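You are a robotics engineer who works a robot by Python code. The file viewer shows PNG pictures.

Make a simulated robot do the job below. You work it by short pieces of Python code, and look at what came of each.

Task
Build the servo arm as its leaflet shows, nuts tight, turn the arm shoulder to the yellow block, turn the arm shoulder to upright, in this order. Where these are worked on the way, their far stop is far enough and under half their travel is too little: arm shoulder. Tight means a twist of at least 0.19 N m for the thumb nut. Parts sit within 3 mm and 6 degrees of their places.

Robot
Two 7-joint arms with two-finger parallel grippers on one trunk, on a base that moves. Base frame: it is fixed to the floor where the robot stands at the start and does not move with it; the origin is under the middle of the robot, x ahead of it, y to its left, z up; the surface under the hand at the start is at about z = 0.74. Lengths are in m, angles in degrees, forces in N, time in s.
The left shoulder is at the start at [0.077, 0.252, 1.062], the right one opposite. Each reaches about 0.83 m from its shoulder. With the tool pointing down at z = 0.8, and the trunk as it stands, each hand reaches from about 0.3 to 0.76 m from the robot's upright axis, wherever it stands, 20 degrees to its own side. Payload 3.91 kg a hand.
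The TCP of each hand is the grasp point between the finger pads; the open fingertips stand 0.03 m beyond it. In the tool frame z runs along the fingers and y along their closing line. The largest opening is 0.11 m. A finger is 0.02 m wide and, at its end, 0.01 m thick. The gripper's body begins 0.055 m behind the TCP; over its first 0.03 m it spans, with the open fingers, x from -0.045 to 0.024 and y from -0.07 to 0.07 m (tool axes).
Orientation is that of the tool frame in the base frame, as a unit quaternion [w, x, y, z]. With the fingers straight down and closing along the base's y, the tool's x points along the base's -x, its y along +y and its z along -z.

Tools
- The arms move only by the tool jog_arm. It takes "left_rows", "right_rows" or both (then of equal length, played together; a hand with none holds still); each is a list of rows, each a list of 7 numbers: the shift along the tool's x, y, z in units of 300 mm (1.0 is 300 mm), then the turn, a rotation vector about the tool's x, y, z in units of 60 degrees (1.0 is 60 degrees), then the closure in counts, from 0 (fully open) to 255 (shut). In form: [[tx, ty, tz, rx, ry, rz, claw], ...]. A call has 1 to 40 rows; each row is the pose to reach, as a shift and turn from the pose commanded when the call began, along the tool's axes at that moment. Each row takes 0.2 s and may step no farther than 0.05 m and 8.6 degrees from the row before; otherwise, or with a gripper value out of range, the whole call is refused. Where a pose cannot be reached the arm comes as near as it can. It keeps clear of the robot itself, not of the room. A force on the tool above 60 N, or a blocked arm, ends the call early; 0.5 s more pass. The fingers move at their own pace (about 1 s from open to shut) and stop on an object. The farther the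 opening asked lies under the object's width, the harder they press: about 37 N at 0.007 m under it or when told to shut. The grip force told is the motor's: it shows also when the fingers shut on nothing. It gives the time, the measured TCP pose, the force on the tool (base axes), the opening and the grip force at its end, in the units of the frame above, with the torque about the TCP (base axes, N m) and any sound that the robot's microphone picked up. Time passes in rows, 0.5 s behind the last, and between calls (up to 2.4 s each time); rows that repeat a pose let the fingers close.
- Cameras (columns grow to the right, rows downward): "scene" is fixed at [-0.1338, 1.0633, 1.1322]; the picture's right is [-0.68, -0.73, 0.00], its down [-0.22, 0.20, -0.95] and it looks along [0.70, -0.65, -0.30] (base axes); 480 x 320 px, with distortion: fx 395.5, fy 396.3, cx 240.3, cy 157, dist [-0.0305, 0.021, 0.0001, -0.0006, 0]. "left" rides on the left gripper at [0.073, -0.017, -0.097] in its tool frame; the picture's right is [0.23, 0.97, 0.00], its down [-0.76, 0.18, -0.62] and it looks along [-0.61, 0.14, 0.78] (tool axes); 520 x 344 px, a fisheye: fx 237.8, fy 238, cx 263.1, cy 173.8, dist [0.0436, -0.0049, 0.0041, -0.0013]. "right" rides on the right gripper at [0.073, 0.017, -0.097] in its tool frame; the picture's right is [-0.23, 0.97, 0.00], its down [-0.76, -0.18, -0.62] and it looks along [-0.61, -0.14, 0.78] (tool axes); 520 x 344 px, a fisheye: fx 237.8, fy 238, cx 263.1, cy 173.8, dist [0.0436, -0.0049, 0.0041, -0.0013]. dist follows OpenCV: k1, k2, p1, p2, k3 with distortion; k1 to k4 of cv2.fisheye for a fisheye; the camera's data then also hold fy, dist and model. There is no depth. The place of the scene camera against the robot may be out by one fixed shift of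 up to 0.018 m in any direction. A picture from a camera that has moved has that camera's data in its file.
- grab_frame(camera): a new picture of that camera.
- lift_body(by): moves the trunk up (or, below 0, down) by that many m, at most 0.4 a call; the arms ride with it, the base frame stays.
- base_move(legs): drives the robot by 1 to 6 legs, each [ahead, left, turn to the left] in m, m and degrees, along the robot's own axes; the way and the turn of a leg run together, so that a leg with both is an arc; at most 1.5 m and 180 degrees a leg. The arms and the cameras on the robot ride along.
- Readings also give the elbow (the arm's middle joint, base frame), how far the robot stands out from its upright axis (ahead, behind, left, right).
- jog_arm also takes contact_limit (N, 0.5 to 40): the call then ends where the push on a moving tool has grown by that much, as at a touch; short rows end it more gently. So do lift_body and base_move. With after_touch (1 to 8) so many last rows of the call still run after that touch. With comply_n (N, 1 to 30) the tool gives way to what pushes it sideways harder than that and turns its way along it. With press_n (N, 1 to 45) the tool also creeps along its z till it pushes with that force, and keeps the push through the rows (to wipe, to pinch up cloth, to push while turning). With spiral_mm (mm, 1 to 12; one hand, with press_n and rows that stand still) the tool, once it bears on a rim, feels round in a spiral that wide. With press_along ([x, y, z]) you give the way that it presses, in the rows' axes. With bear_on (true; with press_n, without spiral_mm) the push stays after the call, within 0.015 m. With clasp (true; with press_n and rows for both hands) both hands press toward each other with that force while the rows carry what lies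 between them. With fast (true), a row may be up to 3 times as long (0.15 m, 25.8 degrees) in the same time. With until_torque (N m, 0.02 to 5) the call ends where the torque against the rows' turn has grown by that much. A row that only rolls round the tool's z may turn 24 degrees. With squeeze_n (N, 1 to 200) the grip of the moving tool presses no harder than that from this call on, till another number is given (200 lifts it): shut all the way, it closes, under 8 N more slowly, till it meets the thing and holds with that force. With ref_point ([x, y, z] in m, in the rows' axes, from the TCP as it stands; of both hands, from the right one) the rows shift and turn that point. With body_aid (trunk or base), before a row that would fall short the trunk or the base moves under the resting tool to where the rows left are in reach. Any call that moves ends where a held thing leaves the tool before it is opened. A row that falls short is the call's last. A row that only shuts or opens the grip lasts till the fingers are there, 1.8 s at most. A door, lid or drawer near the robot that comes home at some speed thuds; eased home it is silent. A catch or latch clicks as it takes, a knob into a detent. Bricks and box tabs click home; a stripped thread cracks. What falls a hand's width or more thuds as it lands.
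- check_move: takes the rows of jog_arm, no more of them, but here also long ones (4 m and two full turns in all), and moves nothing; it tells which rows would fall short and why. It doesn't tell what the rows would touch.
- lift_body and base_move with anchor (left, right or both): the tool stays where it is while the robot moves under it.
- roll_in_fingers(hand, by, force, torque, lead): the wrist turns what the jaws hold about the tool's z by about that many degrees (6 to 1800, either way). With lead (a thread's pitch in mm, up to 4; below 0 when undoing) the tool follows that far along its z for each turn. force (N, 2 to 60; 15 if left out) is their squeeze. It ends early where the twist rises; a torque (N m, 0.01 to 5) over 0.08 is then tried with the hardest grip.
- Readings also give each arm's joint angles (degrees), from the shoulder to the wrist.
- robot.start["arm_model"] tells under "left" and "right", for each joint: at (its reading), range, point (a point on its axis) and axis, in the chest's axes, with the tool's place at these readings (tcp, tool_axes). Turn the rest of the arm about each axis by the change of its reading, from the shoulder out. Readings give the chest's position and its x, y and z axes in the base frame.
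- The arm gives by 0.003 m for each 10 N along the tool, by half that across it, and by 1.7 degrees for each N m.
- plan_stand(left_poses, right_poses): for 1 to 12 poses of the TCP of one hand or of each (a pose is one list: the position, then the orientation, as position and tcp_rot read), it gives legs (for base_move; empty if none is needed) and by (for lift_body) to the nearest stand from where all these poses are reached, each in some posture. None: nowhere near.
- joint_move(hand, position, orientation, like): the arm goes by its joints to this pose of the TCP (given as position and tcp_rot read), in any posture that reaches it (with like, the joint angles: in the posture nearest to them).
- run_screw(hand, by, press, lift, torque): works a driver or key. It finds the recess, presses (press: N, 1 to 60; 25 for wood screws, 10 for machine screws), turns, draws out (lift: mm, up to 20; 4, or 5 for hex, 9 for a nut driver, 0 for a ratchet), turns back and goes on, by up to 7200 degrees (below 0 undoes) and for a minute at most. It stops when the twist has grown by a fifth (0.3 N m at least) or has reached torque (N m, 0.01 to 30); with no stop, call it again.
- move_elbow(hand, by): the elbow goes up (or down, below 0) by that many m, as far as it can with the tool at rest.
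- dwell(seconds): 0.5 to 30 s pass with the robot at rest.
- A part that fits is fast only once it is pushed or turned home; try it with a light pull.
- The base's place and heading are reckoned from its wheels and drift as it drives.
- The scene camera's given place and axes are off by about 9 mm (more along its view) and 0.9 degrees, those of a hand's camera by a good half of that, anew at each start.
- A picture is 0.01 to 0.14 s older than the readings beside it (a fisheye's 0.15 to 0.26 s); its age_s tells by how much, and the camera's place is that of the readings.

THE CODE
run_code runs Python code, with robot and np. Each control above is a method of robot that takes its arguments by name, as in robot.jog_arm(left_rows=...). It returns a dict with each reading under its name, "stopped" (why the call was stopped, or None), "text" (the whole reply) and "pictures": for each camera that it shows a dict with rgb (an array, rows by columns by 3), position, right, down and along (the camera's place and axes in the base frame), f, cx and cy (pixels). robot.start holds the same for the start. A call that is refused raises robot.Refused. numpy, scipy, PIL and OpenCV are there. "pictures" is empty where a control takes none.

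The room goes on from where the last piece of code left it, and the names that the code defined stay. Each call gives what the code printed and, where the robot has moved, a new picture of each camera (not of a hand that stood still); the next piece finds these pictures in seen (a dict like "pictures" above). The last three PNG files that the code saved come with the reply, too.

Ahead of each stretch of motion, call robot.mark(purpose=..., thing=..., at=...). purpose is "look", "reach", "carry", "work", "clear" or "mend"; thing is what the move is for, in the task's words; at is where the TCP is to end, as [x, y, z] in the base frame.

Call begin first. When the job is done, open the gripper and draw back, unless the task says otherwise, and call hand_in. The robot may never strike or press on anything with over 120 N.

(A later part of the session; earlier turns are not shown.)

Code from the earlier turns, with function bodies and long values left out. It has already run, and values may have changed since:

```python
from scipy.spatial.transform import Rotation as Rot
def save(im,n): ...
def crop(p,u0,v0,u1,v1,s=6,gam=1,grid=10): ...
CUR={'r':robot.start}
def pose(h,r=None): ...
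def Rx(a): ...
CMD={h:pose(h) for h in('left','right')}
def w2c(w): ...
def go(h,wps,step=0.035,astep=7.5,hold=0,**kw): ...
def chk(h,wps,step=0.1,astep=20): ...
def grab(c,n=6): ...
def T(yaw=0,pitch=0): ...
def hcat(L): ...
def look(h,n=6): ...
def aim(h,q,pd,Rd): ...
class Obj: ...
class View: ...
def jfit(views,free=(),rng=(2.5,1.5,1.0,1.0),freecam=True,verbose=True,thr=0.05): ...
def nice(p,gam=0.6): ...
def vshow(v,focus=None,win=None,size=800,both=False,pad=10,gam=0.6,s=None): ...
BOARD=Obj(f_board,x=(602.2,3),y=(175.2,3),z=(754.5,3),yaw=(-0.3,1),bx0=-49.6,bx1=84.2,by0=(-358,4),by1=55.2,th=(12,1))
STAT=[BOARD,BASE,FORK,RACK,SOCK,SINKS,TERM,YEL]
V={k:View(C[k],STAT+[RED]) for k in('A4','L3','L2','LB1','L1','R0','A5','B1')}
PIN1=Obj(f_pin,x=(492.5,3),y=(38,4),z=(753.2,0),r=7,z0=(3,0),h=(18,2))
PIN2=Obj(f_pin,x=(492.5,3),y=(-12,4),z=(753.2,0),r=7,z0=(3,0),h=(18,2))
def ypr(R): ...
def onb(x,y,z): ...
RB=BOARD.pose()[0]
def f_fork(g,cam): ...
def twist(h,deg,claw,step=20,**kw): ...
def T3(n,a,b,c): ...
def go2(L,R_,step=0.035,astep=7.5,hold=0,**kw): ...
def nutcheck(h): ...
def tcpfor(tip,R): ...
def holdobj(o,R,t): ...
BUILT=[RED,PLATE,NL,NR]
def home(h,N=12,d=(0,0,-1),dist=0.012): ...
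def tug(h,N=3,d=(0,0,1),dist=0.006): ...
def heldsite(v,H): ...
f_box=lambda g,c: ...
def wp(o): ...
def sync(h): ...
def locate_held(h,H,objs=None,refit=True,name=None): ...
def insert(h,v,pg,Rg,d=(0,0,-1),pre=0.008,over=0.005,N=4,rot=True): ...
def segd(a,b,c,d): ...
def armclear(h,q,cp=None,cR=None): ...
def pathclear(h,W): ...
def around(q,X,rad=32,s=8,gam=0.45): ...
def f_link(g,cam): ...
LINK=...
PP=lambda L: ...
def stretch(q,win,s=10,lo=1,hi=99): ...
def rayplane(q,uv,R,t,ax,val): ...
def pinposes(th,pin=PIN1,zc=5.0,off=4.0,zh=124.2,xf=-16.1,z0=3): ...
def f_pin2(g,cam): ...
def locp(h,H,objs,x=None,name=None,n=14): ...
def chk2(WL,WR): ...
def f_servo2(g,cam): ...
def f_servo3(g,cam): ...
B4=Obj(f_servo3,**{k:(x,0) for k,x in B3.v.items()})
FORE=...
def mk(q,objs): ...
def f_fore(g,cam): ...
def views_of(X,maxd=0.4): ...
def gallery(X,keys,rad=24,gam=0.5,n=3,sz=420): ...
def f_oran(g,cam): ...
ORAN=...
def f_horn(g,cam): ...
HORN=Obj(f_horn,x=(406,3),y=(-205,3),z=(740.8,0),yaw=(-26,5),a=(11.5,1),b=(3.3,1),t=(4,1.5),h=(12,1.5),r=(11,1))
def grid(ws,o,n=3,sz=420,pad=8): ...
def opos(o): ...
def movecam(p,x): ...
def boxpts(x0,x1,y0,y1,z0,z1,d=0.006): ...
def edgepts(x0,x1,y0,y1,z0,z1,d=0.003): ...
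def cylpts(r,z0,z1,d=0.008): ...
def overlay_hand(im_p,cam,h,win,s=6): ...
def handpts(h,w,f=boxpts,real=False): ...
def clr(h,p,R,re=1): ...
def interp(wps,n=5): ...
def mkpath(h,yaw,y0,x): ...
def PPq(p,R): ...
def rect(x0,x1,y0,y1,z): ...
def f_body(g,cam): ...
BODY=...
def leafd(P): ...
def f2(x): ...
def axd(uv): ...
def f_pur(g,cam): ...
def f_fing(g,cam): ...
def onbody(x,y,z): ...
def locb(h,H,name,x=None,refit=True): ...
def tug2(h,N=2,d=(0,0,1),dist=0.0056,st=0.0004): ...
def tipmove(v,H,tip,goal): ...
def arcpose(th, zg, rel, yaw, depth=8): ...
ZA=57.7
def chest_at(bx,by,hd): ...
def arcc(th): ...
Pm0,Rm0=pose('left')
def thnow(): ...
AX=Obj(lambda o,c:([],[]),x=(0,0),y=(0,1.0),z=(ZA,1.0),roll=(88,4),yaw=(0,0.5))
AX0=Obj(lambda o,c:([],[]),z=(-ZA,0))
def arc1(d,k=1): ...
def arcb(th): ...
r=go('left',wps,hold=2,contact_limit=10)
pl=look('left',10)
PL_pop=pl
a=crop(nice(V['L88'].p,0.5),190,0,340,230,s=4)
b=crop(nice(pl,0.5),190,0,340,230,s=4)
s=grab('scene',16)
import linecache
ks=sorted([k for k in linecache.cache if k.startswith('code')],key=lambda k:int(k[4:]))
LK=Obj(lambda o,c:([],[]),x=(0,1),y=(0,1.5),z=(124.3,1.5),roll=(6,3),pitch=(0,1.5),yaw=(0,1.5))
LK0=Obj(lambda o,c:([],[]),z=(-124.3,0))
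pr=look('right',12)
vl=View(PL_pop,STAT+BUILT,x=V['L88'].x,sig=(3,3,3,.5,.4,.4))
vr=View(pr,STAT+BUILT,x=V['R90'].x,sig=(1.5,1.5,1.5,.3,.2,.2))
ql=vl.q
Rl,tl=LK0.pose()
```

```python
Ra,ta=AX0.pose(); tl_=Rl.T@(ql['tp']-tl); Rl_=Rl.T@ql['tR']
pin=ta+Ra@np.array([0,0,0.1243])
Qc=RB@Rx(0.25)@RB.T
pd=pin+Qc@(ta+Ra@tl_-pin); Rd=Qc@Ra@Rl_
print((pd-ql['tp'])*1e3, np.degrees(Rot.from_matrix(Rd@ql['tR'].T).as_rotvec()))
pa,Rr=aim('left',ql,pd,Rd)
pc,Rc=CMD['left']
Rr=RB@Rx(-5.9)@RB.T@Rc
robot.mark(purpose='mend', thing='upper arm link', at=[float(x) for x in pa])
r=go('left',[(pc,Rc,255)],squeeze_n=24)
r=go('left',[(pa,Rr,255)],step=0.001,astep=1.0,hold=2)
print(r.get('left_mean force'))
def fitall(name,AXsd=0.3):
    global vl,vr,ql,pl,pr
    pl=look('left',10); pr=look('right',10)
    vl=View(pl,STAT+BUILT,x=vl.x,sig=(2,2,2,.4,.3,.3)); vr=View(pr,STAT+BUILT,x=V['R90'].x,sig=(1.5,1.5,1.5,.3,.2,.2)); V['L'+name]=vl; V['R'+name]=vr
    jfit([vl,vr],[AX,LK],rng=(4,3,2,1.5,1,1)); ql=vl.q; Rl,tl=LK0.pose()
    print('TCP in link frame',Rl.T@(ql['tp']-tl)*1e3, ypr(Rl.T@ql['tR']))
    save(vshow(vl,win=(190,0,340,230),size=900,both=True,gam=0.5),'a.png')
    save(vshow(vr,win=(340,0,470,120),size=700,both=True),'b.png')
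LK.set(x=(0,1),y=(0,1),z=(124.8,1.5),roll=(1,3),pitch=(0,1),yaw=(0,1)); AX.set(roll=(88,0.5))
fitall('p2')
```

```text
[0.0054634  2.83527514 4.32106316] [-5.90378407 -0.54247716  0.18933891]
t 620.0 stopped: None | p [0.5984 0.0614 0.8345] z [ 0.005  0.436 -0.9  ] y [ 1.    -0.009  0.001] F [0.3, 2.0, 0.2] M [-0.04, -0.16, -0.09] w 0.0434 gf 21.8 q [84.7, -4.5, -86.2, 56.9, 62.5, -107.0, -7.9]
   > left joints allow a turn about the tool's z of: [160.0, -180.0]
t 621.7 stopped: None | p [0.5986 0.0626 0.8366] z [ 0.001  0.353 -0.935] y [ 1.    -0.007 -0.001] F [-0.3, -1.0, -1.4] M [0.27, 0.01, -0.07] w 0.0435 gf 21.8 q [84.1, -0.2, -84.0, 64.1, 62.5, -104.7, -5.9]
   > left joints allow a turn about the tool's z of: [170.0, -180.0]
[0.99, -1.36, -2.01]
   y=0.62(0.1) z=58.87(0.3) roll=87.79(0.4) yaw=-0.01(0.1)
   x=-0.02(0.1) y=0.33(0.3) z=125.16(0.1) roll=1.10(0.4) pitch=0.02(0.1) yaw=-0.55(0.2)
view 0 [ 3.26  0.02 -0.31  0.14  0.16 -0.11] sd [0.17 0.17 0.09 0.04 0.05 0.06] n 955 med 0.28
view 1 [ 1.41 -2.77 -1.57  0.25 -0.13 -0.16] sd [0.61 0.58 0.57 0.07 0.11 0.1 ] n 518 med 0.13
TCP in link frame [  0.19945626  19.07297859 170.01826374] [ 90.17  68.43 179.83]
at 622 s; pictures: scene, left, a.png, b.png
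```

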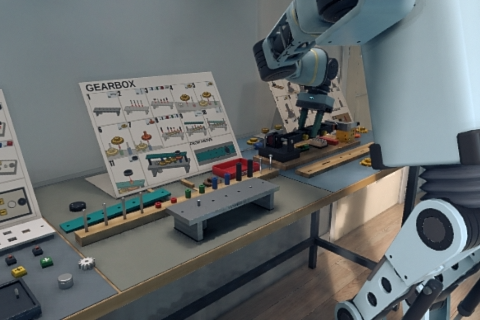

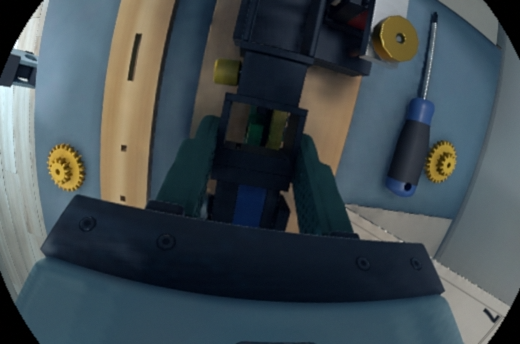

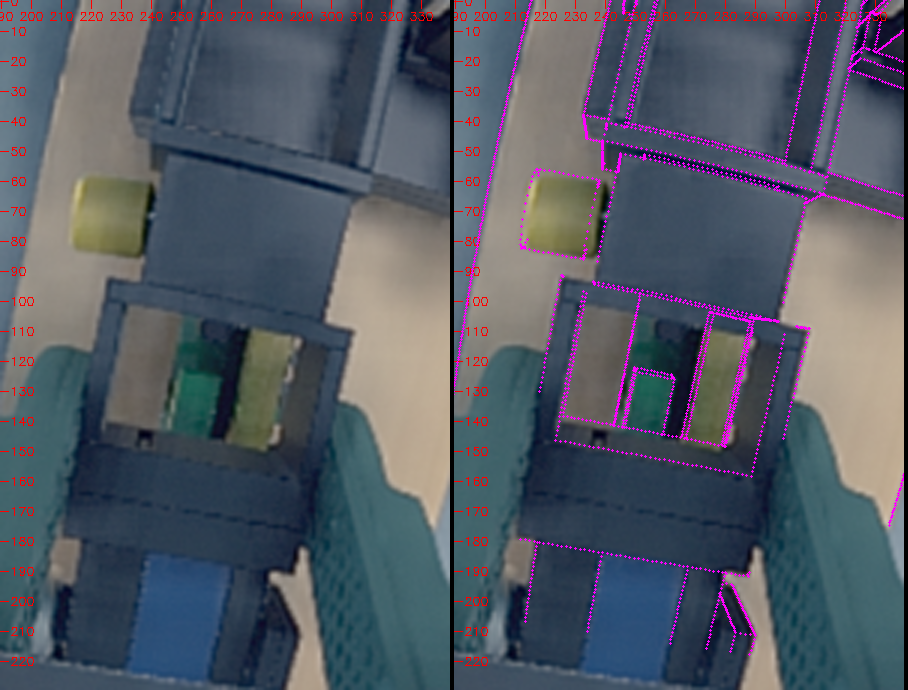

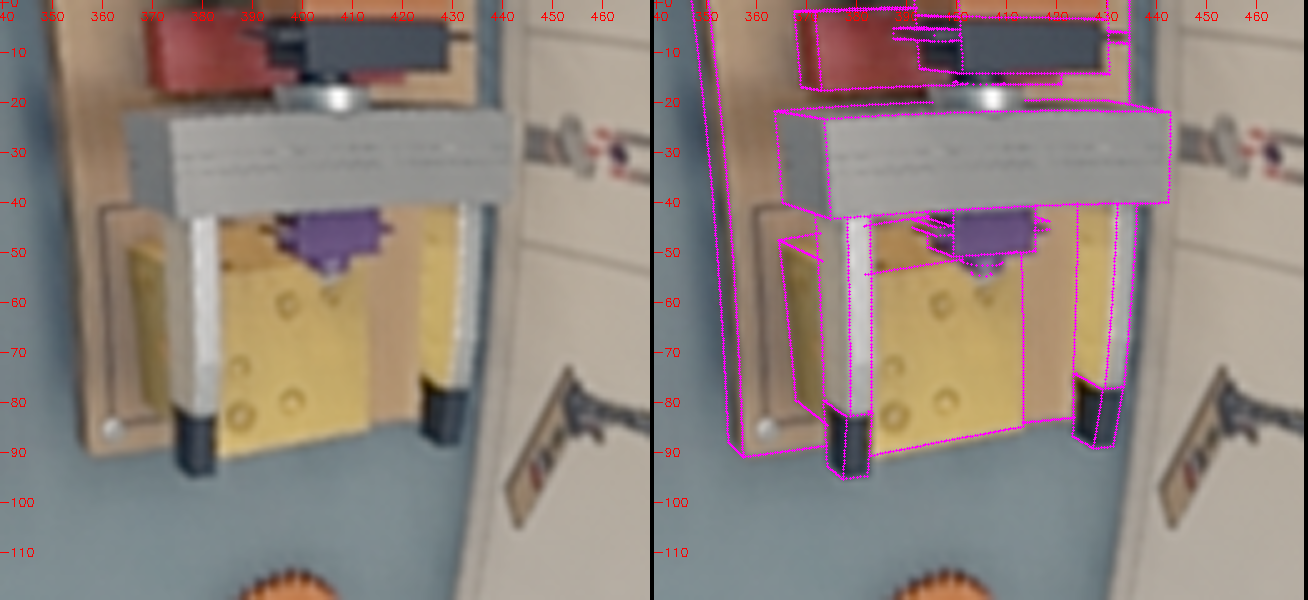

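```python
Ra,ta=AX0.pose(); dax=-Ra[:,2]; print(dax)
pc,Rc=CMD['left']
robot.mark(purpose='mend', thing='upper arm link', at=[float(x) for x in pose('left')[0]+dax*0.001])
r=go('left',[(pc+dax*0.010,RB@Rx(-0.4)@RB.T@Rc,255)],step=0.001,contact_limit=18)
LK.set(z=(124.5,1.5),roll=(0.5,2))
fitall('p3')
```

```text
[ 0.00209025  0.99925374 -0.03856922]
t 624.6 stopped: stopped in row 10 (left hand): the force on the tool changed by as much as was asked; the commanded pose now lies on the row's line, as far along as the tool got | p [0.5993 0.0638 0.837 ] z [ 0.001  0.329 -0.944] y [ 1.    -0.007 -0.001] F [1.2, -3.8, -2.1] M [0.11, -0.01, -0.05] w 0.0433 gf 22.2 q [83.8, 1.2, -83.4, 66.4, 62.3, -104.0, -5.3]
   > left joints allow a turn about the tool's z of: [170.0, -180.0]
   > heard: snap
   > stopped in row 10 (left hand): the force on the tool changed by as much as was asked; the commanded pose now lies on the row's line, as far along as the tool got
   y=0.77(0.1) z=58.80(0.3) roll=87.75(0.4) yaw=-0.12(0.1)
   x=-0.10(0.1) y=0.12(0.4) z=124.70(0.1) roll=0.72(0.4) pitch=0.05(0.1) yaw=-0.21(0.2)
view 0 [ 1.55 -0.36 -1.04 -0.09  0.09 -0.04] sd [0.17 0.17 0.09 0.04 0.05 0.06] n 1064 med 0.26
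view 1 [ 1.22 -2.51 -1.48  0.24 -0.15 -0.13] sd [0.62 0.58 0.57 0.07 0.11 0.1 ] n 498 med 0.13
TCP in link frame [  0.15943471  19.51526894 169.3962182 ] [ 89.73  69.4  179.52]
at 625 s; pictures: scene, a.png, b.png
```

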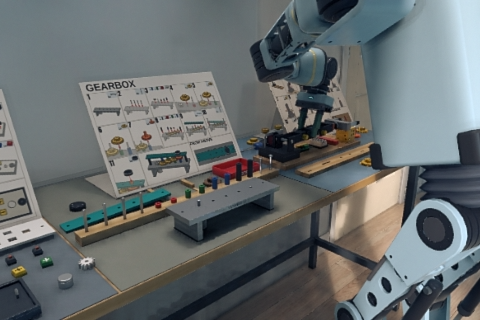

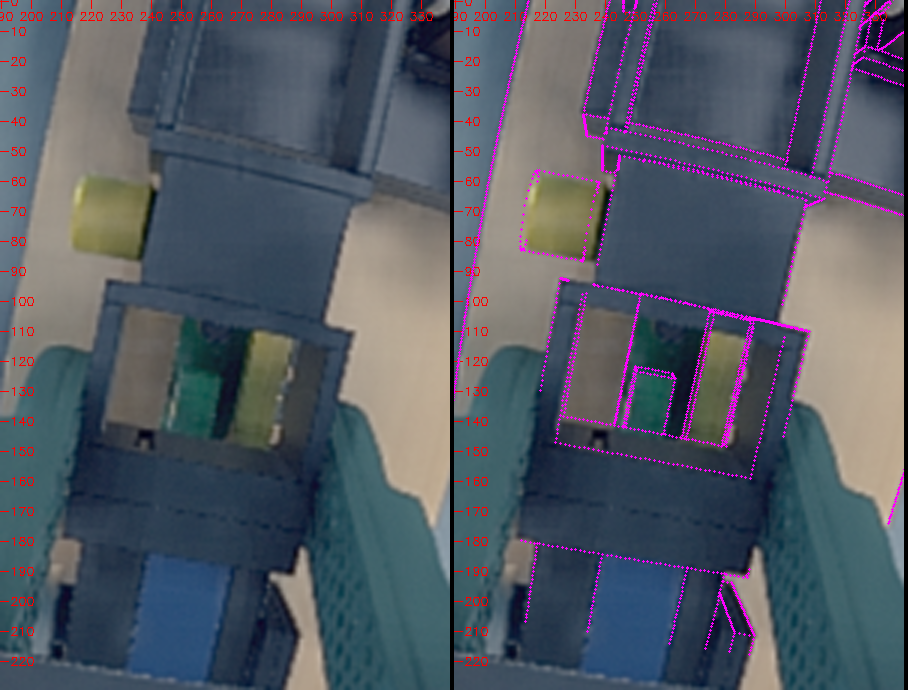

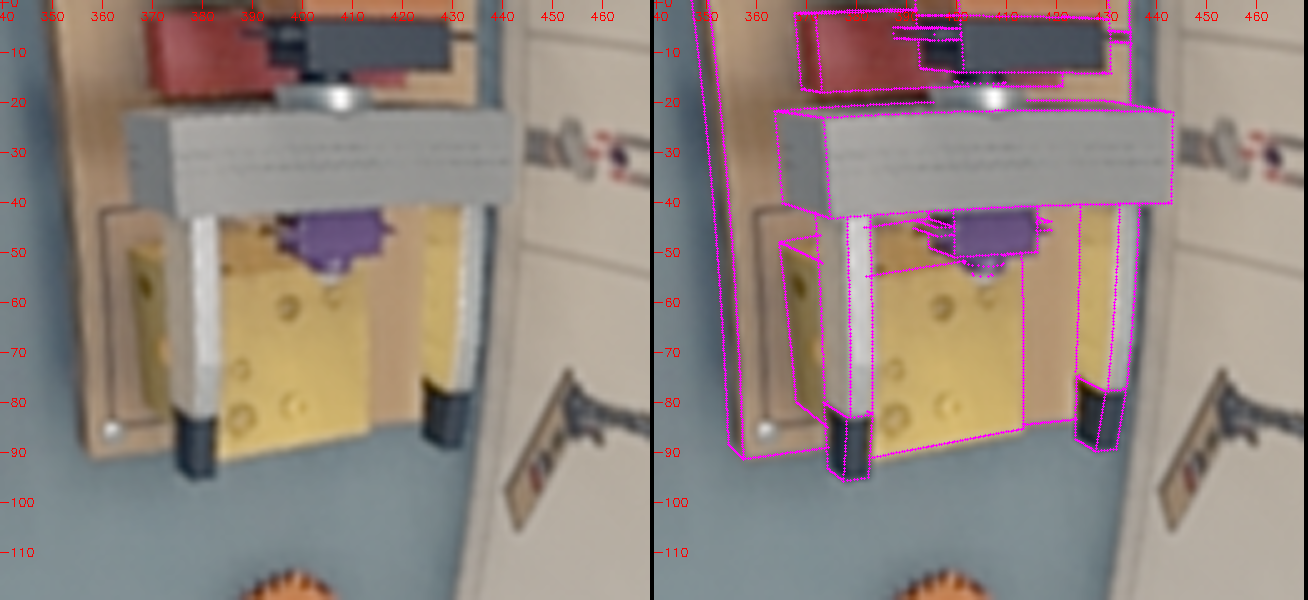

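```python
keep=(dict(AX.v),dict(LK.v),dict(PIN1.v))
def setf(ax,lk):
    AX.v.update(ax); LK.v.update(lk)
z0=dict(x=0,y=0,z=124.3,roll=0,pitch=0,yaw=0)
cases={'L49':(dict(y=0,z=ZA,roll=0,yaw=0),z0),'L88':(dict(y=.85,z=59.18,roll=88.01,yaw=-.25),z0),'L00':(dict(y=0,z=57.78,roll=86.43,yaw=-.43),z0),
 'Lp':(dict(y=.56,z=58.5,roll=87.58,yaw=.03),dict(x=0,y=.39,z=125.23,roll=6.15,pitch=-.14,yaw=-.57)),
 'Lp2':(dict(y=.62,z=58.87,roll=87.79,yaw=0),dict(x=0,y=.33,z=125.16,roll=1.1,pitch=0,yaw=-.55)),
 'Lp3':(keep[0],keep[1])}
ims=[]
for k,(ax,lk) in cases.items():
    setf(ax,lk); w=V[k]
    vv=View(w.p,[LINK],x=w.x,sig=(1,1,1,.1,.1,.1)); jfit([vv],[],rng=(1.5,1,1),verbose=False,thr=0.02)
    for kk in PIN1.sd: PIN1.sd[kk]=0
    PIN1.set(x=(-13,1),y=(0,0),z=(124.3,1),r=(7.42,0.5),h=(18.28,0),pitch=(-90,0))
    v2=View(w.p,[PIN1],x=vv.x,sig=(1,1,1,.1,.1,.1)); print(k,end=' '); jfit([v2],[PIN1],rng=(2,1.5,1,1),freecam=False,verbose=False); print(PIN1)
    ims.append(crop(nice(w.p,0.5),208,42,262,100,s=8))
setf(keep[0],keep[1]); PIN1.v.update(keep[2])
save(np.vstack([np.hstack(ims[:3]),np.hstack(ims[3:])]),'a.png')
```

```text
L49 x=-12.31 y=0.00 z=124.22 r=7.45 z0=4.88 h=18.28 pitch=-90.00
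L88 x=-12.66 y=0.00 z=125.21 r=6.96 z0=4.88 h=18.28 pitch=-90.00
L00 x=-12.55 y=0.00 z=124.83 r=7.11 z0=4.88 h=18.28 pitch=-90.00
Lp x=-12.87 y=0.00 z=124.64 r=7.05 z0=4.88 h=18.28 pitch=-90.00
Lp2 x=-12.96 y=0.00 z=124.57 r=7.16 z0=4.88 h=18.28 pitch=-90.00
Lp3 x=-12.74 y=0.00 z=124.48 r=7.09 z0=4.88 h=18.28 pitch=-90.00
at 625 s; pictures: a.png
```

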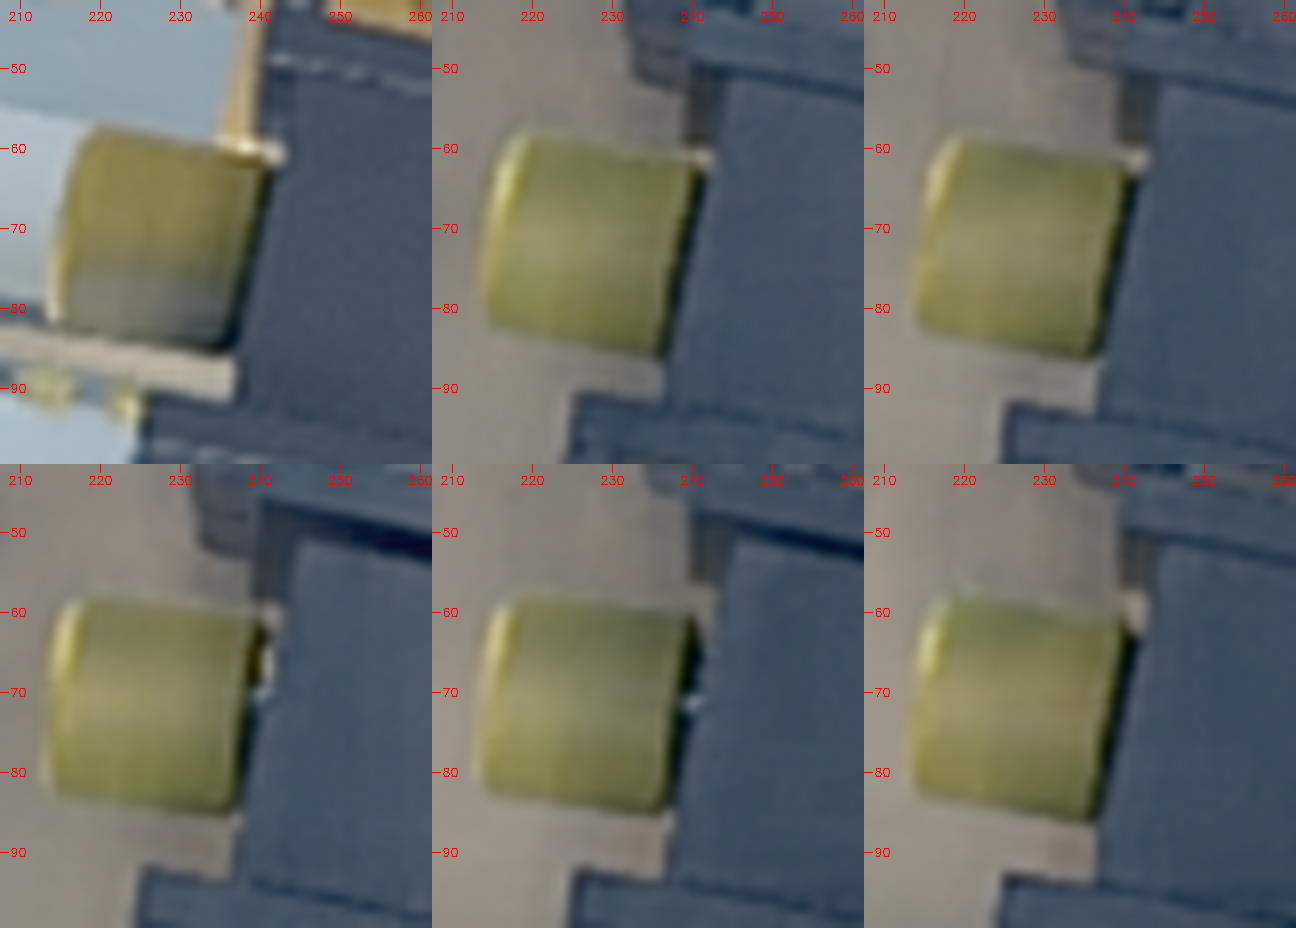

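```python
PIN1.set(x=(-12.7,1),y=(0,.3),z=(124.3,.5),r=(7.3,0.5))
Rl,tl=LK0.pose(); tl_=Rl.T@(ql['tp']-tl); Rl_=Rl.T@ql['tR']; Rb,tb=BOARD.pose()
offU=V['L49'].q['tp']-Pm0; dRU=V['L49'].q['tR']@Rm0.T
Pf=tb+Rb@tl_-offU; Rf=dRU.T@Rb@Rl_
A1=onb(0,0.3,58.0)-offU
def arcb(th):
    Q=RB@Rx(th)@RB.T
    return A1+Q@(Pf-A1),Q@Rf
P2,R2=pose('left'); sync('left')
res=P2-arcb(88)[0]; rv=Rot.from_matrix(R2@arcb(88)[1].T).as_rotvec(); print(res*1e3,np.degrees(rv))
def arcu(t,lead=0):
    return arcb(t-lead)[0]+res*t/88,Rot.from_rotvec(rv*t/88).as_matrix()@arcb(t)[1]
ths=[87.5,86.7,85.7]+list(np.arange(84.5,55,-1.4))
wps=[(*arcu(t,min(1.2,(88-t)*0.6)),255) for t in ths]; print(len(wps))
robot.mark(purpose='work', thing='arm shoulder', at=[float(x) for x in Pf])
r=go('left',wps,hold=2,contact_limit=20,squeeze_n=17)
print(thnow(), r.get('left_mean force'))
def fitL(name,th):
    global vl,ql,pl
    pl=look('left',10); vl=View(pl,STAT+BUILT,x=vl.x,sig=(2,2,2,.4,.3,.3)); V['L'+name]=vl
    AX.set(roll=(th,2),y=(0.4,0.5),z=(58.2,0.5),yaw=(0,0.2)); LK.set(x=(0,.5),y=(0,.5),z=(124.4,1),roll=(0,2),pitch=(0,.5),yaw=(0,.5))
    jfit([vl],[AX,LK],rng=(5,4,3,2,1.5,1,1)); ql=vl.q; Rl,tl=LK0.pose()
    print('TCP in link frame',Rl.T@(ql['tp']-tl)*1e3, ypr(Rl.T@ql['tR']))
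    save(vshow(vl,win=(190,0,340,230),size=900,both=True,gam=0.5),'a.png')
fitL('u1',thnow()[0])
```

```text
[ 0.92107735 -2.5602533   1.24697003] [ 0.6529      0.00869024 -0.20579655]
25
t 630.1 stopped: None | p [0.5984 0.0955 0.8919] z [-0.005 -0.232 -0.973] y [ 1.    -0.008 -0.003] F [1.9, -7.8, -6.2] M [-0.07, -0.04, -0.01] w 0.0438 gf 18.9 q [76.9, 24.8, -69.5, 100.8, 62.2, -86.5, -1.8]
   > left joints allow a turn about the tool's z of: [180.0, -200.0]
(np.float64(55.5543315725758), np.float64(-0.0019006045663782084), array([51.49022311, -0.05673808, -0.14581331])) [1.61, -8.61, -6.11]
   y=0.26(0.3) z=57.84(0.3) roll=55.22(0.4) yaw=-0.08(0.1)
   x=0.02(0.1) y=0.67(0.3) z=124.67(0.1) roll=3.03(0.5) pitch=-0.01(0.1) yaw=1.24(0.2)
view 0 [ 0.93 -0.37 -0.02  0.17 -0.04  0.19] sd [0.17 0.13 0.14 0.04 0.06 0.04] n 1139 med 0.22
TCP in link frame [  0.53778328  20.68033834 168.59635514] [  88.99   71.55 -179.78]
at 630 s; pictures: scene, left, a.png
```

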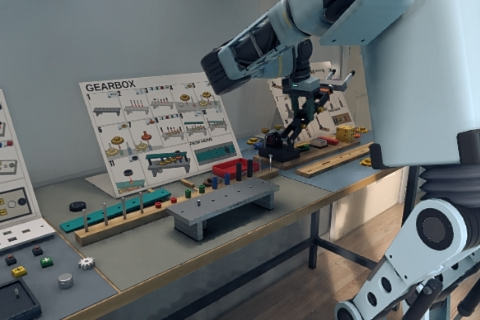

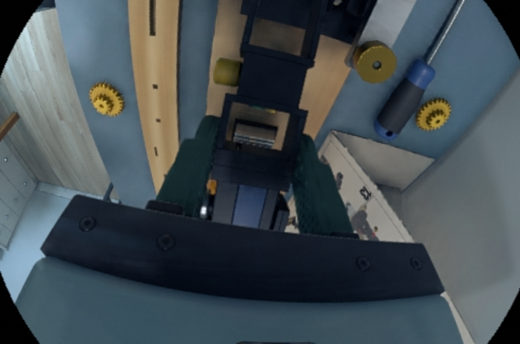

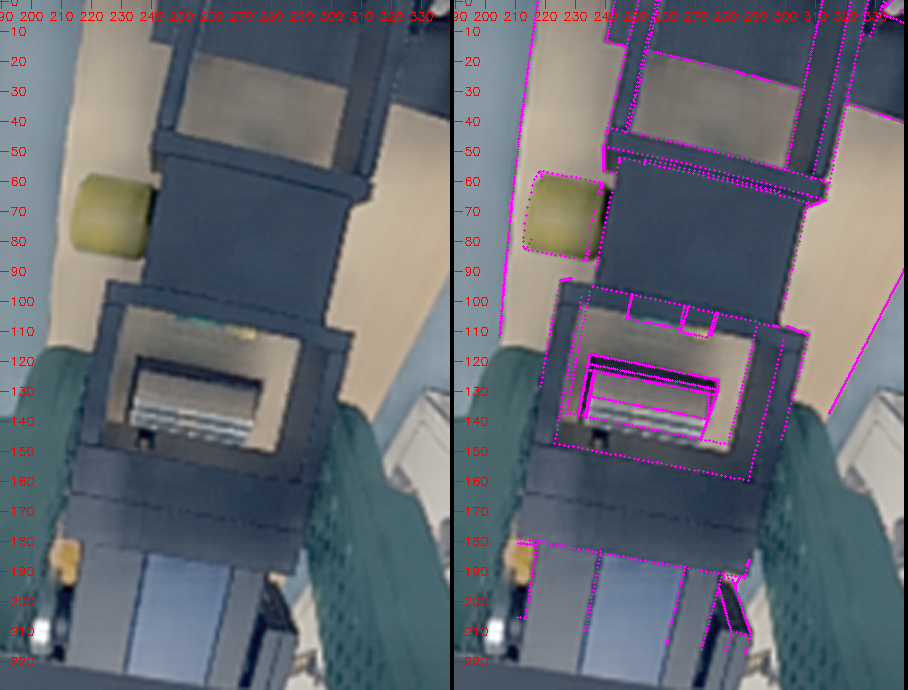

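```python
ths=list(np.arange(54.5,5,-2.0))+[4.7,3.2,2.0,1.0,0.5]
wps=[(*arcu(t,1.2 if t>5 else 0.6+0.12*t),255) for t in ths]; print(len(wps))
robot.mark(purpose='work', thing='arm shoulder', at=[float(x) for x in Pf])
r=go('left',wps,hold=2,contact_limit=6)
print(thnow(), r.get('left_mean force'))
fitL('u2',thnow()[0])
s=grab('scene',12)
save(crop(nice(s,0.6),240,20,370,175,s=6),'b.png')
```

```text
30
t 636.7 stopped: None | p [0.599  0.1953 0.9256] z [-0.002 -0.93  -0.369] y [ 1.    -0.    -0.003] F [3.5, -5.8, -2.3] M [0.0, 0.04, -0.03] w 0.0438 gf 18.7 q [42.8, 56.3, -46.2, 116.0, 101.3, -30.4, -51.5]
   > left joints allow a turn about the tool's z of: [120.0, -270.0]
(np.float64(0.6367107032535824), np.float64(-0.0008259203037450646), array([-3.48270902,  0.29544213,  0.29498355])) [4.06, -6.11, -2.53]
   y=-0.49(0.3) z=61.47(0.1) roll=-0.90(0.3) yaw=-0.18(0.2)
   x=-0.12(0.1) y=-0.31(0.3) z=120.31(0.1) roll=-0.06(0.4) pitch=-0.38(0.1) yaw=0.62(0.2)
view 0 [ 2.1  -1.91  0.77 -0.17 -0.47  0.1 ] sd [0.1  0.11 0.17 0.04 0.08 0.03] n 1031 med 0.25
TCP in link frame [  0.30848872  18.01738794 169.94462478] [  89.87   67.2  -179.59]
at 637 s; pictures: scene, left, a.png, b.png
```

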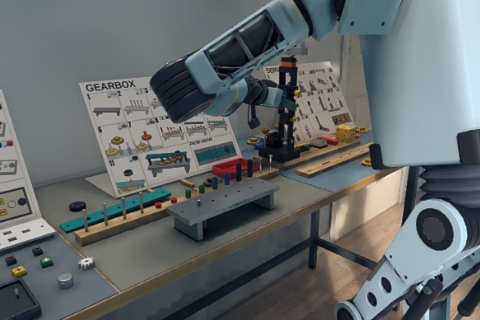

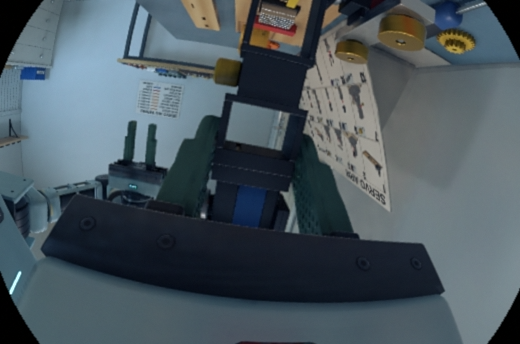

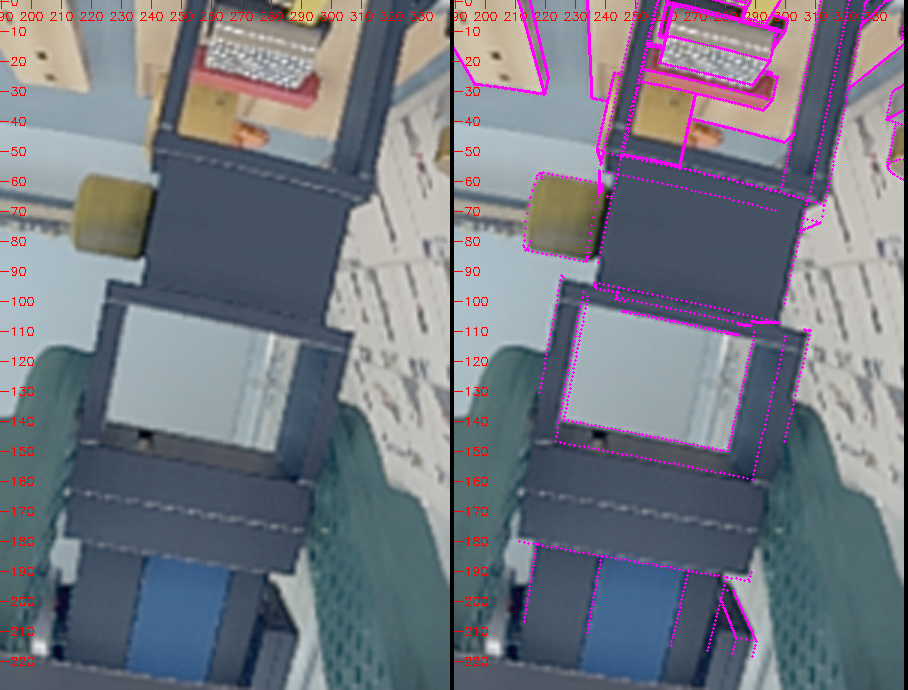

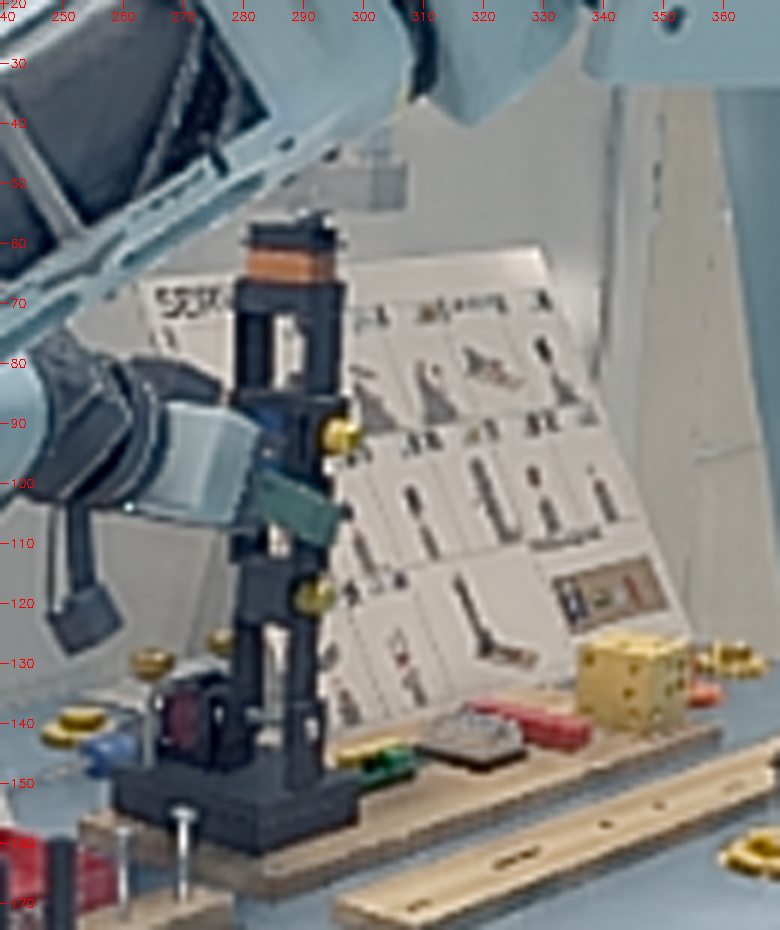

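```python
AX.set(roll=(0,1),y=(0,0),z=(ZA,0),yaw=(0,0)); LK.set(x=(0,.5),y=(0,.5),z=(124.3,.5),roll=(0,1),pitch=(0,.5),yaw=(0,.5))
pn=look('left',30); ims=[]
for k,pp,x in [('before',V['L49'].p,V['L49'].x),('before48',V['L48'].p,V['L48'].x),('now',pn,V['Lu2'].x)]:
    AX.v.update(AX.v0); LK.v.update(LK.v0); PIN1.v.update(PIN1.v0)
    vv=View(pp,[o for o in STAT+BUILT if o is not PIN1],x=x,sig=(2,2,2,.3,.3,.3)); print(k); jfit([vv],[AX,LK],rng=(2,1.5,1,1),thr=0.03)
    for kk in PIN1.sd: PIN1.sd[kk]=0
    PIN1.set(x=(-12.7,1),y=(0,0),z=(124.3,1),r=(7.42,0.5),h=(18.28,0),pitch=(-90,4))
    v2=View(pp,[PIN1],x=vv.x,sig=(1,1,1,.1,.1,.1)); jfit([v2],[PIN1],rng=(2,1.5,1,1),freecam=False,verbose=False); print(PIN1)
    if k!='before48': ims.append(crop(nice(pp,0.5),208,38,268,102,s=11))
save(np.hstack(ims),'a.png'); vU=vv
```

```text
before
   roll=-0.39(0.2)
   x=0.11(0.1) y=0.14(0.3) z=125.52(0.1) roll=-0.34(0.3) pitch=-0.42(0.1) yaw=1.37(0.2)
view 0 [ 2.05 -1.01  2.04  0.07 -0.16  0.17] sd [0.08 0.1  0.15 0.03 0.06 0.03] n 1099 med 0.24
x=-12.76 y=0.00 z=123.84 r=7.54 z0=4.00 h=18.28 pitch=-90.39
before48
   roll=-0.52(0.2)
   x=-0.19(0.1) y=1.03(0.3) z=125.00(0.1) roll=1.45(0.3) pitch=0.14(0.1) yaw=1.06(0.2)
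view 0 [ 1.52 -0.71  1.19  0.08 -0.13  0.17] sd [0.08 0.1  0.14 0.03 0.06 0.03] n 1184 med 0.23
x=-12.38 y=0.00 z=124.84 r=7.88 z0=4.00 h=18.28 pitch=-90.64
now
   roll=-0.03(0.2)
   x=-0.18(0.1) y=0.43(0.3) z=124.87(0.1) roll=-0.98(0.3) pitch=-0.08(0.1) yaw=0.60(0.2)
view 0 [ 1.79 -1.58  1.85 -0.03 -0.28  0.21] sd [0.08 0.1  0.13 0.03 0.05 0.03] n 976 med 0.22
x=-12.53 y=0.00 z=124.14 r=7.29 z0=4.00 h=18.28 pitch=-89.85
at 637 s; pictures: a.png
```

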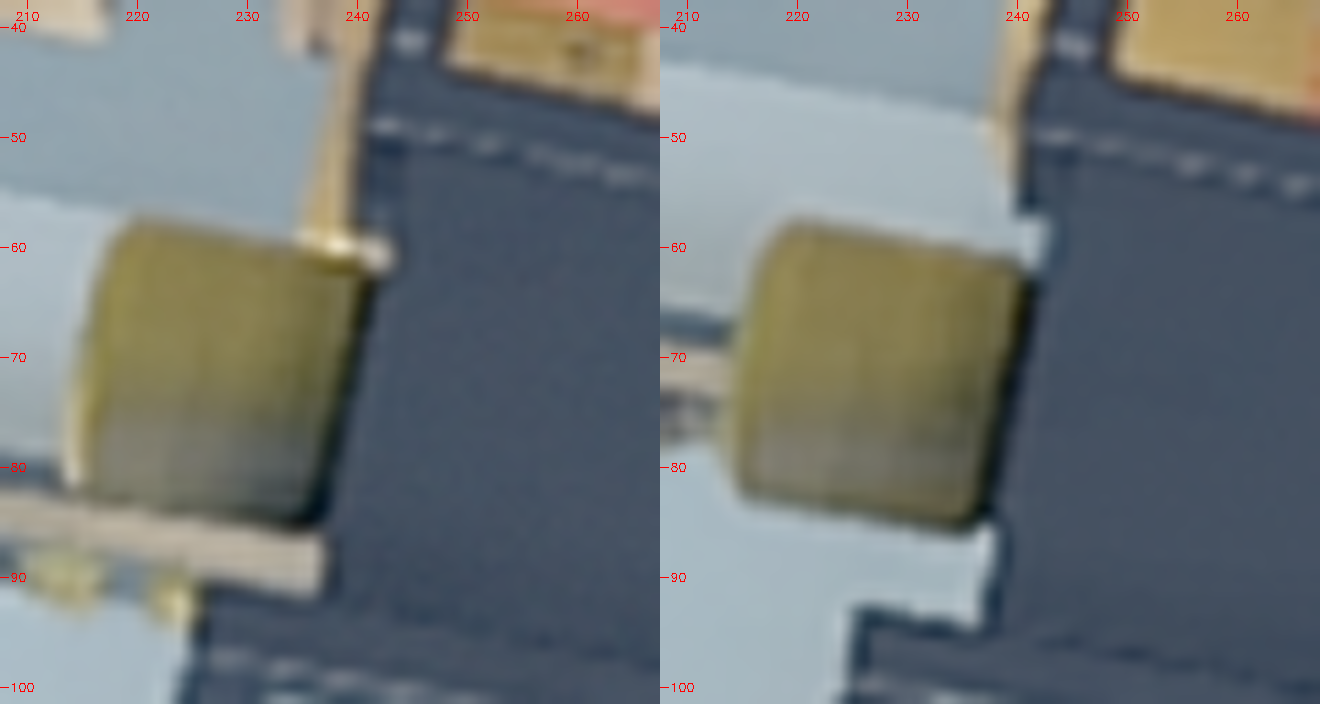

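```python
sync('right')
kn=onb(-26.5,0,124.3)
for pit in (45,55,65,75):
    Rp=RB@T(0,pit); gp=tcpfor(kn+Rp[:,2]*0.005,Rp)
    Wp=[([0.47,0.0,0.96],T(-45,pit*0.4),w2c(0.03)),(gp-Rp[:,2]*0.04+[0,-0.03,0],RB@T(-8,pit-8),None),(gp-Rp[:,2]*0.025,Rp,None),(gp,Rp,None)]
    print(pit,gp); chk('right',Wp)
    try: pathclear('right',Wp)
    except Exception as e: print(e)
print(CUR['r']['left_elbow'],CUR['r']['right_elbow'])
```

```text
45 [0.55783371 0.17478345 0.89649677]
every row is in reach
[0.47 0.   0.96] [ 118.   22. -109.  125. -107.   84.  -49.] 0.0 [0.412 0.158] [ 0.359 -0.246  1.236]
[0.53  0.145 0.925] [ 116.   -4. -117.  114. -132.   77.  -61.] 0.0 [0.27  0.125] [ 0.423 -0.111  1.222]
[0.54  0.175 0.914] [ 114.   -9. -121.  112. -144.   76.  -60.] 0.0 [0.242 0.137] [ 0.428 -0.084  1.209]
[0.558 0.175 0.896] [ 112.   -9. -123.  107. -145.   73.  -61.] 0.0 [0.24  0.117] [ 0.428 -0.084  1.196]
55 [0.55516704 0.17478995 0.89331875]
every row is in reach
[0.47 0.   0.96] [ 119.   20. -111.  126. -110.   86.  -46.] 0.0 [0.404 0.159] [ 0.366 -0.237  1.241]
[0.522 0.145 0.916] [ 115.   -8. -123.  117. -143.   84.  -51.] 0.0 [0.248 0.157] [ 0.427 -0.09   1.214]
[0.535 0.175 0.908] [ 114.  -13. -127.  114. -154.   83.  -50.] 0.0 [0.223 0.159] [ 0.43  -0.062  1.206]
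[0.555 0.175 0.893] [ 112.  -13. -129.  109. -155.   79.  -51.] 0.0 [0.221 0.143] [ 0.43  -0.063  1.194]
65 [0.55309274 0.17479501 0.88972594]
every row is in reach
[0.47 0.   0.96] [ 119.   18. -112.  127. -113.   88.  -43.] 0.0 [0.394 0.161] [ 0.372 -0.227  1.241]
[0.517 0.145 0.907] [ 114.  -13. -129.  117. -152.   91.  -42.] 0.0 [0.223 0.173] [ 0.43  -0.063  1.205]
[0.53  0.175 0.9  ] [ 113.  -18. -135.  113. -162.   91.  -41.] 0.0 [0.2   0.171] [ 0.43  -0.036  1.196]
[0.553 0.175 0.89 ] [ 112.  -18. -136.  108. -163.   86.  -42.] 0.0 [0.2   0.155] [ 0.43  -0.036  1.191]
75 [0.55167384 0.17479847 0.88582752]
right hand would fall short: row 7, 8 (row 7: the arm would meet the robot's body; short by 0.025 m and 9.0 degrees; another posture of the arm reaches the last pose; with body_aid the robot looks for a place from which the rows are in reach)
[0.47 0.   0.96] [ 119.   16. -113.  128. -116.   91.  -40.] 0.0 [0.384 0.165] [ 0.378 -0.218  1.241]
[0.513 0.145 0.896] [ 111.  -19. -137.  115. -158.  100.  -35.] 0.0 [0.195 0.182] [ 0.43  -0.031  1.185]
[0.528 0.175 0.892] [ 111.  -22. -138.  111. -163.   97.  -37.] 18.4 [0.183 0.173] [ 0.429 -0.014  1.184]
[0.552 0.175 0.886] [ 111.  -22. -139.  106. -163.   93.  -38.] 19.1 [0.183 0.158] [ 0.429 -0.014  1.184]
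[0.4572, 0.644, 1.0205] [0.2164, -0.3554, 1.2287]
at 637 s; pictures: scene
```

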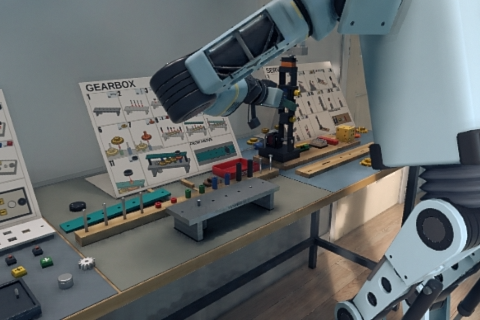

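```python
AX.set(roll=(0,0.5)); LK.set(x=(0,.3),y=(0,.3),z=(124.3,.3),roll=(0,.5),pitch=(0,.3),yaw=(0,.3)); PIN1.set(x=(-12.7,1),y=(0,.3),z=(124.3,.5),r=(7.4,0.3),z0=(4.88,0),pitch=(-90,0))
Rp=RB@T(0,63); gp=tcpfor(onb(-23.5,0,122.3),Rp)
Wp=[([0.47,0.0,0.96],T(-45,26),w2c(0.03)),(gp-Rp[:,2]*0.04+[0,-0.03,0],RB@T(-8,55),None),(gp-Rp[:,2]*0.025,Rp,None,0.015)]
chk('right',Wp+[(gp,Rp,None)])
robot.mark(purpose='mend', thing='first yellow pin', at=[float(x) for x in gp])
r=go('right',Wp,hold=2)
p=look('right',12); v=View(p,STAT+BUILT,sig=(3,3,3,.5,.4,.4)); jfit([v],rng=(5,4,2.5,1.5,1)); V['Rq1']=v
print((v.q['tp']-(gp-Rp[:,2]*0.025))*1e3, ypr(v.q['tR']),ypr(Rp))
save(vshow(v,win=(130,0,400,260),size=900,both=True,gam=0.5),'a.png')
```

```text
every row is in reach
t 640.8 stopped: None | p [0.5306 0.1758 0.9031] z [ 0.892 -0.002 -0.453] y [ 0.001  1.    -0.002] F [-0.6, -0.4, 0.5] M [0.0, -0.01, 0.01] w 0.0304 gf 0.1 q [111.6, -15.6, -132.0, 113.3, -162.1, 89.7, -44.9]
   > right joints allow a turn about the tool's z of: [220.0, 0.0]
view 0 [ 2.18 -1.38 -0.25  0.31  0.25  0.06] sd [0.18 0.13 0.26 0.04 0.08 0.02] n 857 med 0.3
[ 3.90585317 -0.81804504  0.49508538] [-179.77   62.73  179.98] [179.86  63.   180.  ]
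at 641 s; pictures: scene, right, a.png
```

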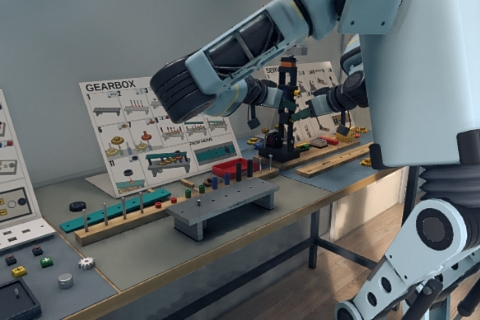

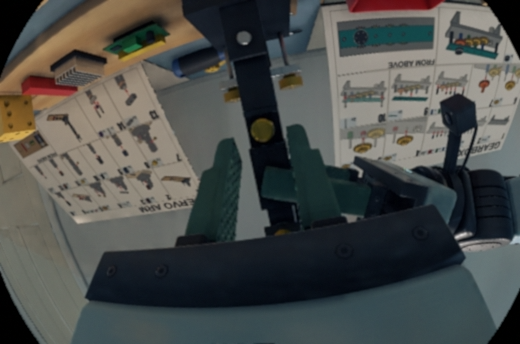

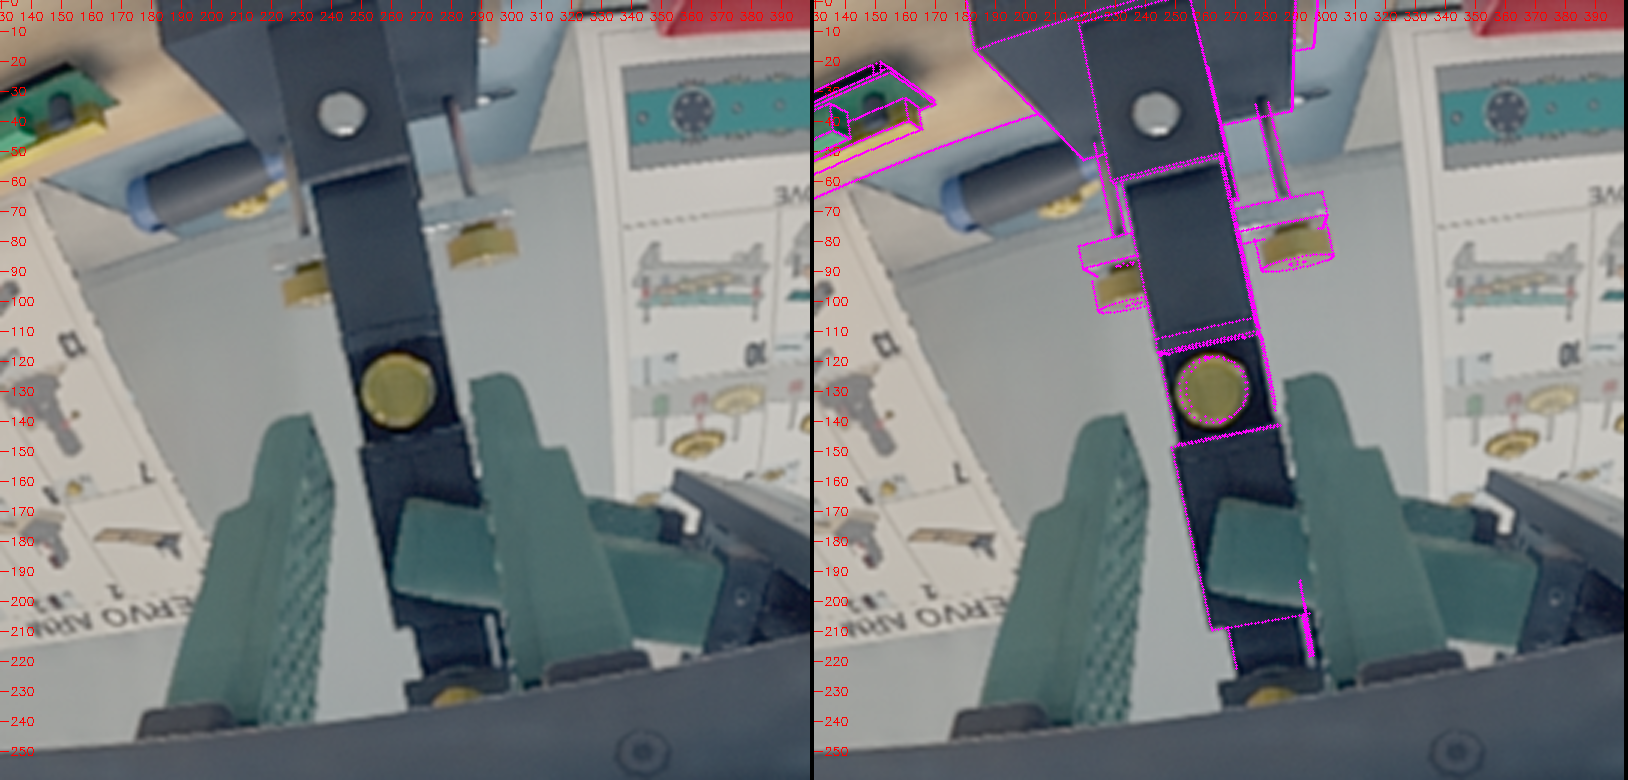

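```python
pa,Ra_=aim('right',v.q,gp,Rp)
robot.mark(purpose='mend', thing='first yellow pin', at=[float(x) for x in pa])
r=go('right',[(pa,Ra_,w2c(0.024))],step=0.005,hold=2,contact_limit=4)
p=look('right',12); v=View(p,STAT+BUILT,sig=(2,2,2,.4,.3,.3),x=v.x); jfit([v],rng=(3,2.5,1.5,1)); V['Rq2']=v
e=v.q['tp']-gp; print(e*1e3)
save(vshow(v,win=(180,40,360,240),size=800,both=True,gam=0.5),'a.png')
```

```text
t 642.6 stopped: None | p [0.5494 0.1752 0.8906] z [ 0.894 -0.012 -0.449] y [ 0.013  1.    -0.002] F [-0.4, 0.1, 0.0] M [-0.04, 0.02, -0.04] w 0.0237 gf 0.1 q [110.3, -16.1, -133.2, 108.5, -162.9, 86.7, -45.2]
   > right joints allow a turn about the tool's z of: [220.0, 0.0]
view 0 [ 2.86 -0.99  0.74  0.21  0.09  0.07] sd [0.15 0.1  0.19 0.03 0.06 0.02] n 871 med 0.27
[0.5055926  0.63749213 0.13799228]
at 643 s; pictures: scene, right, a.png
```

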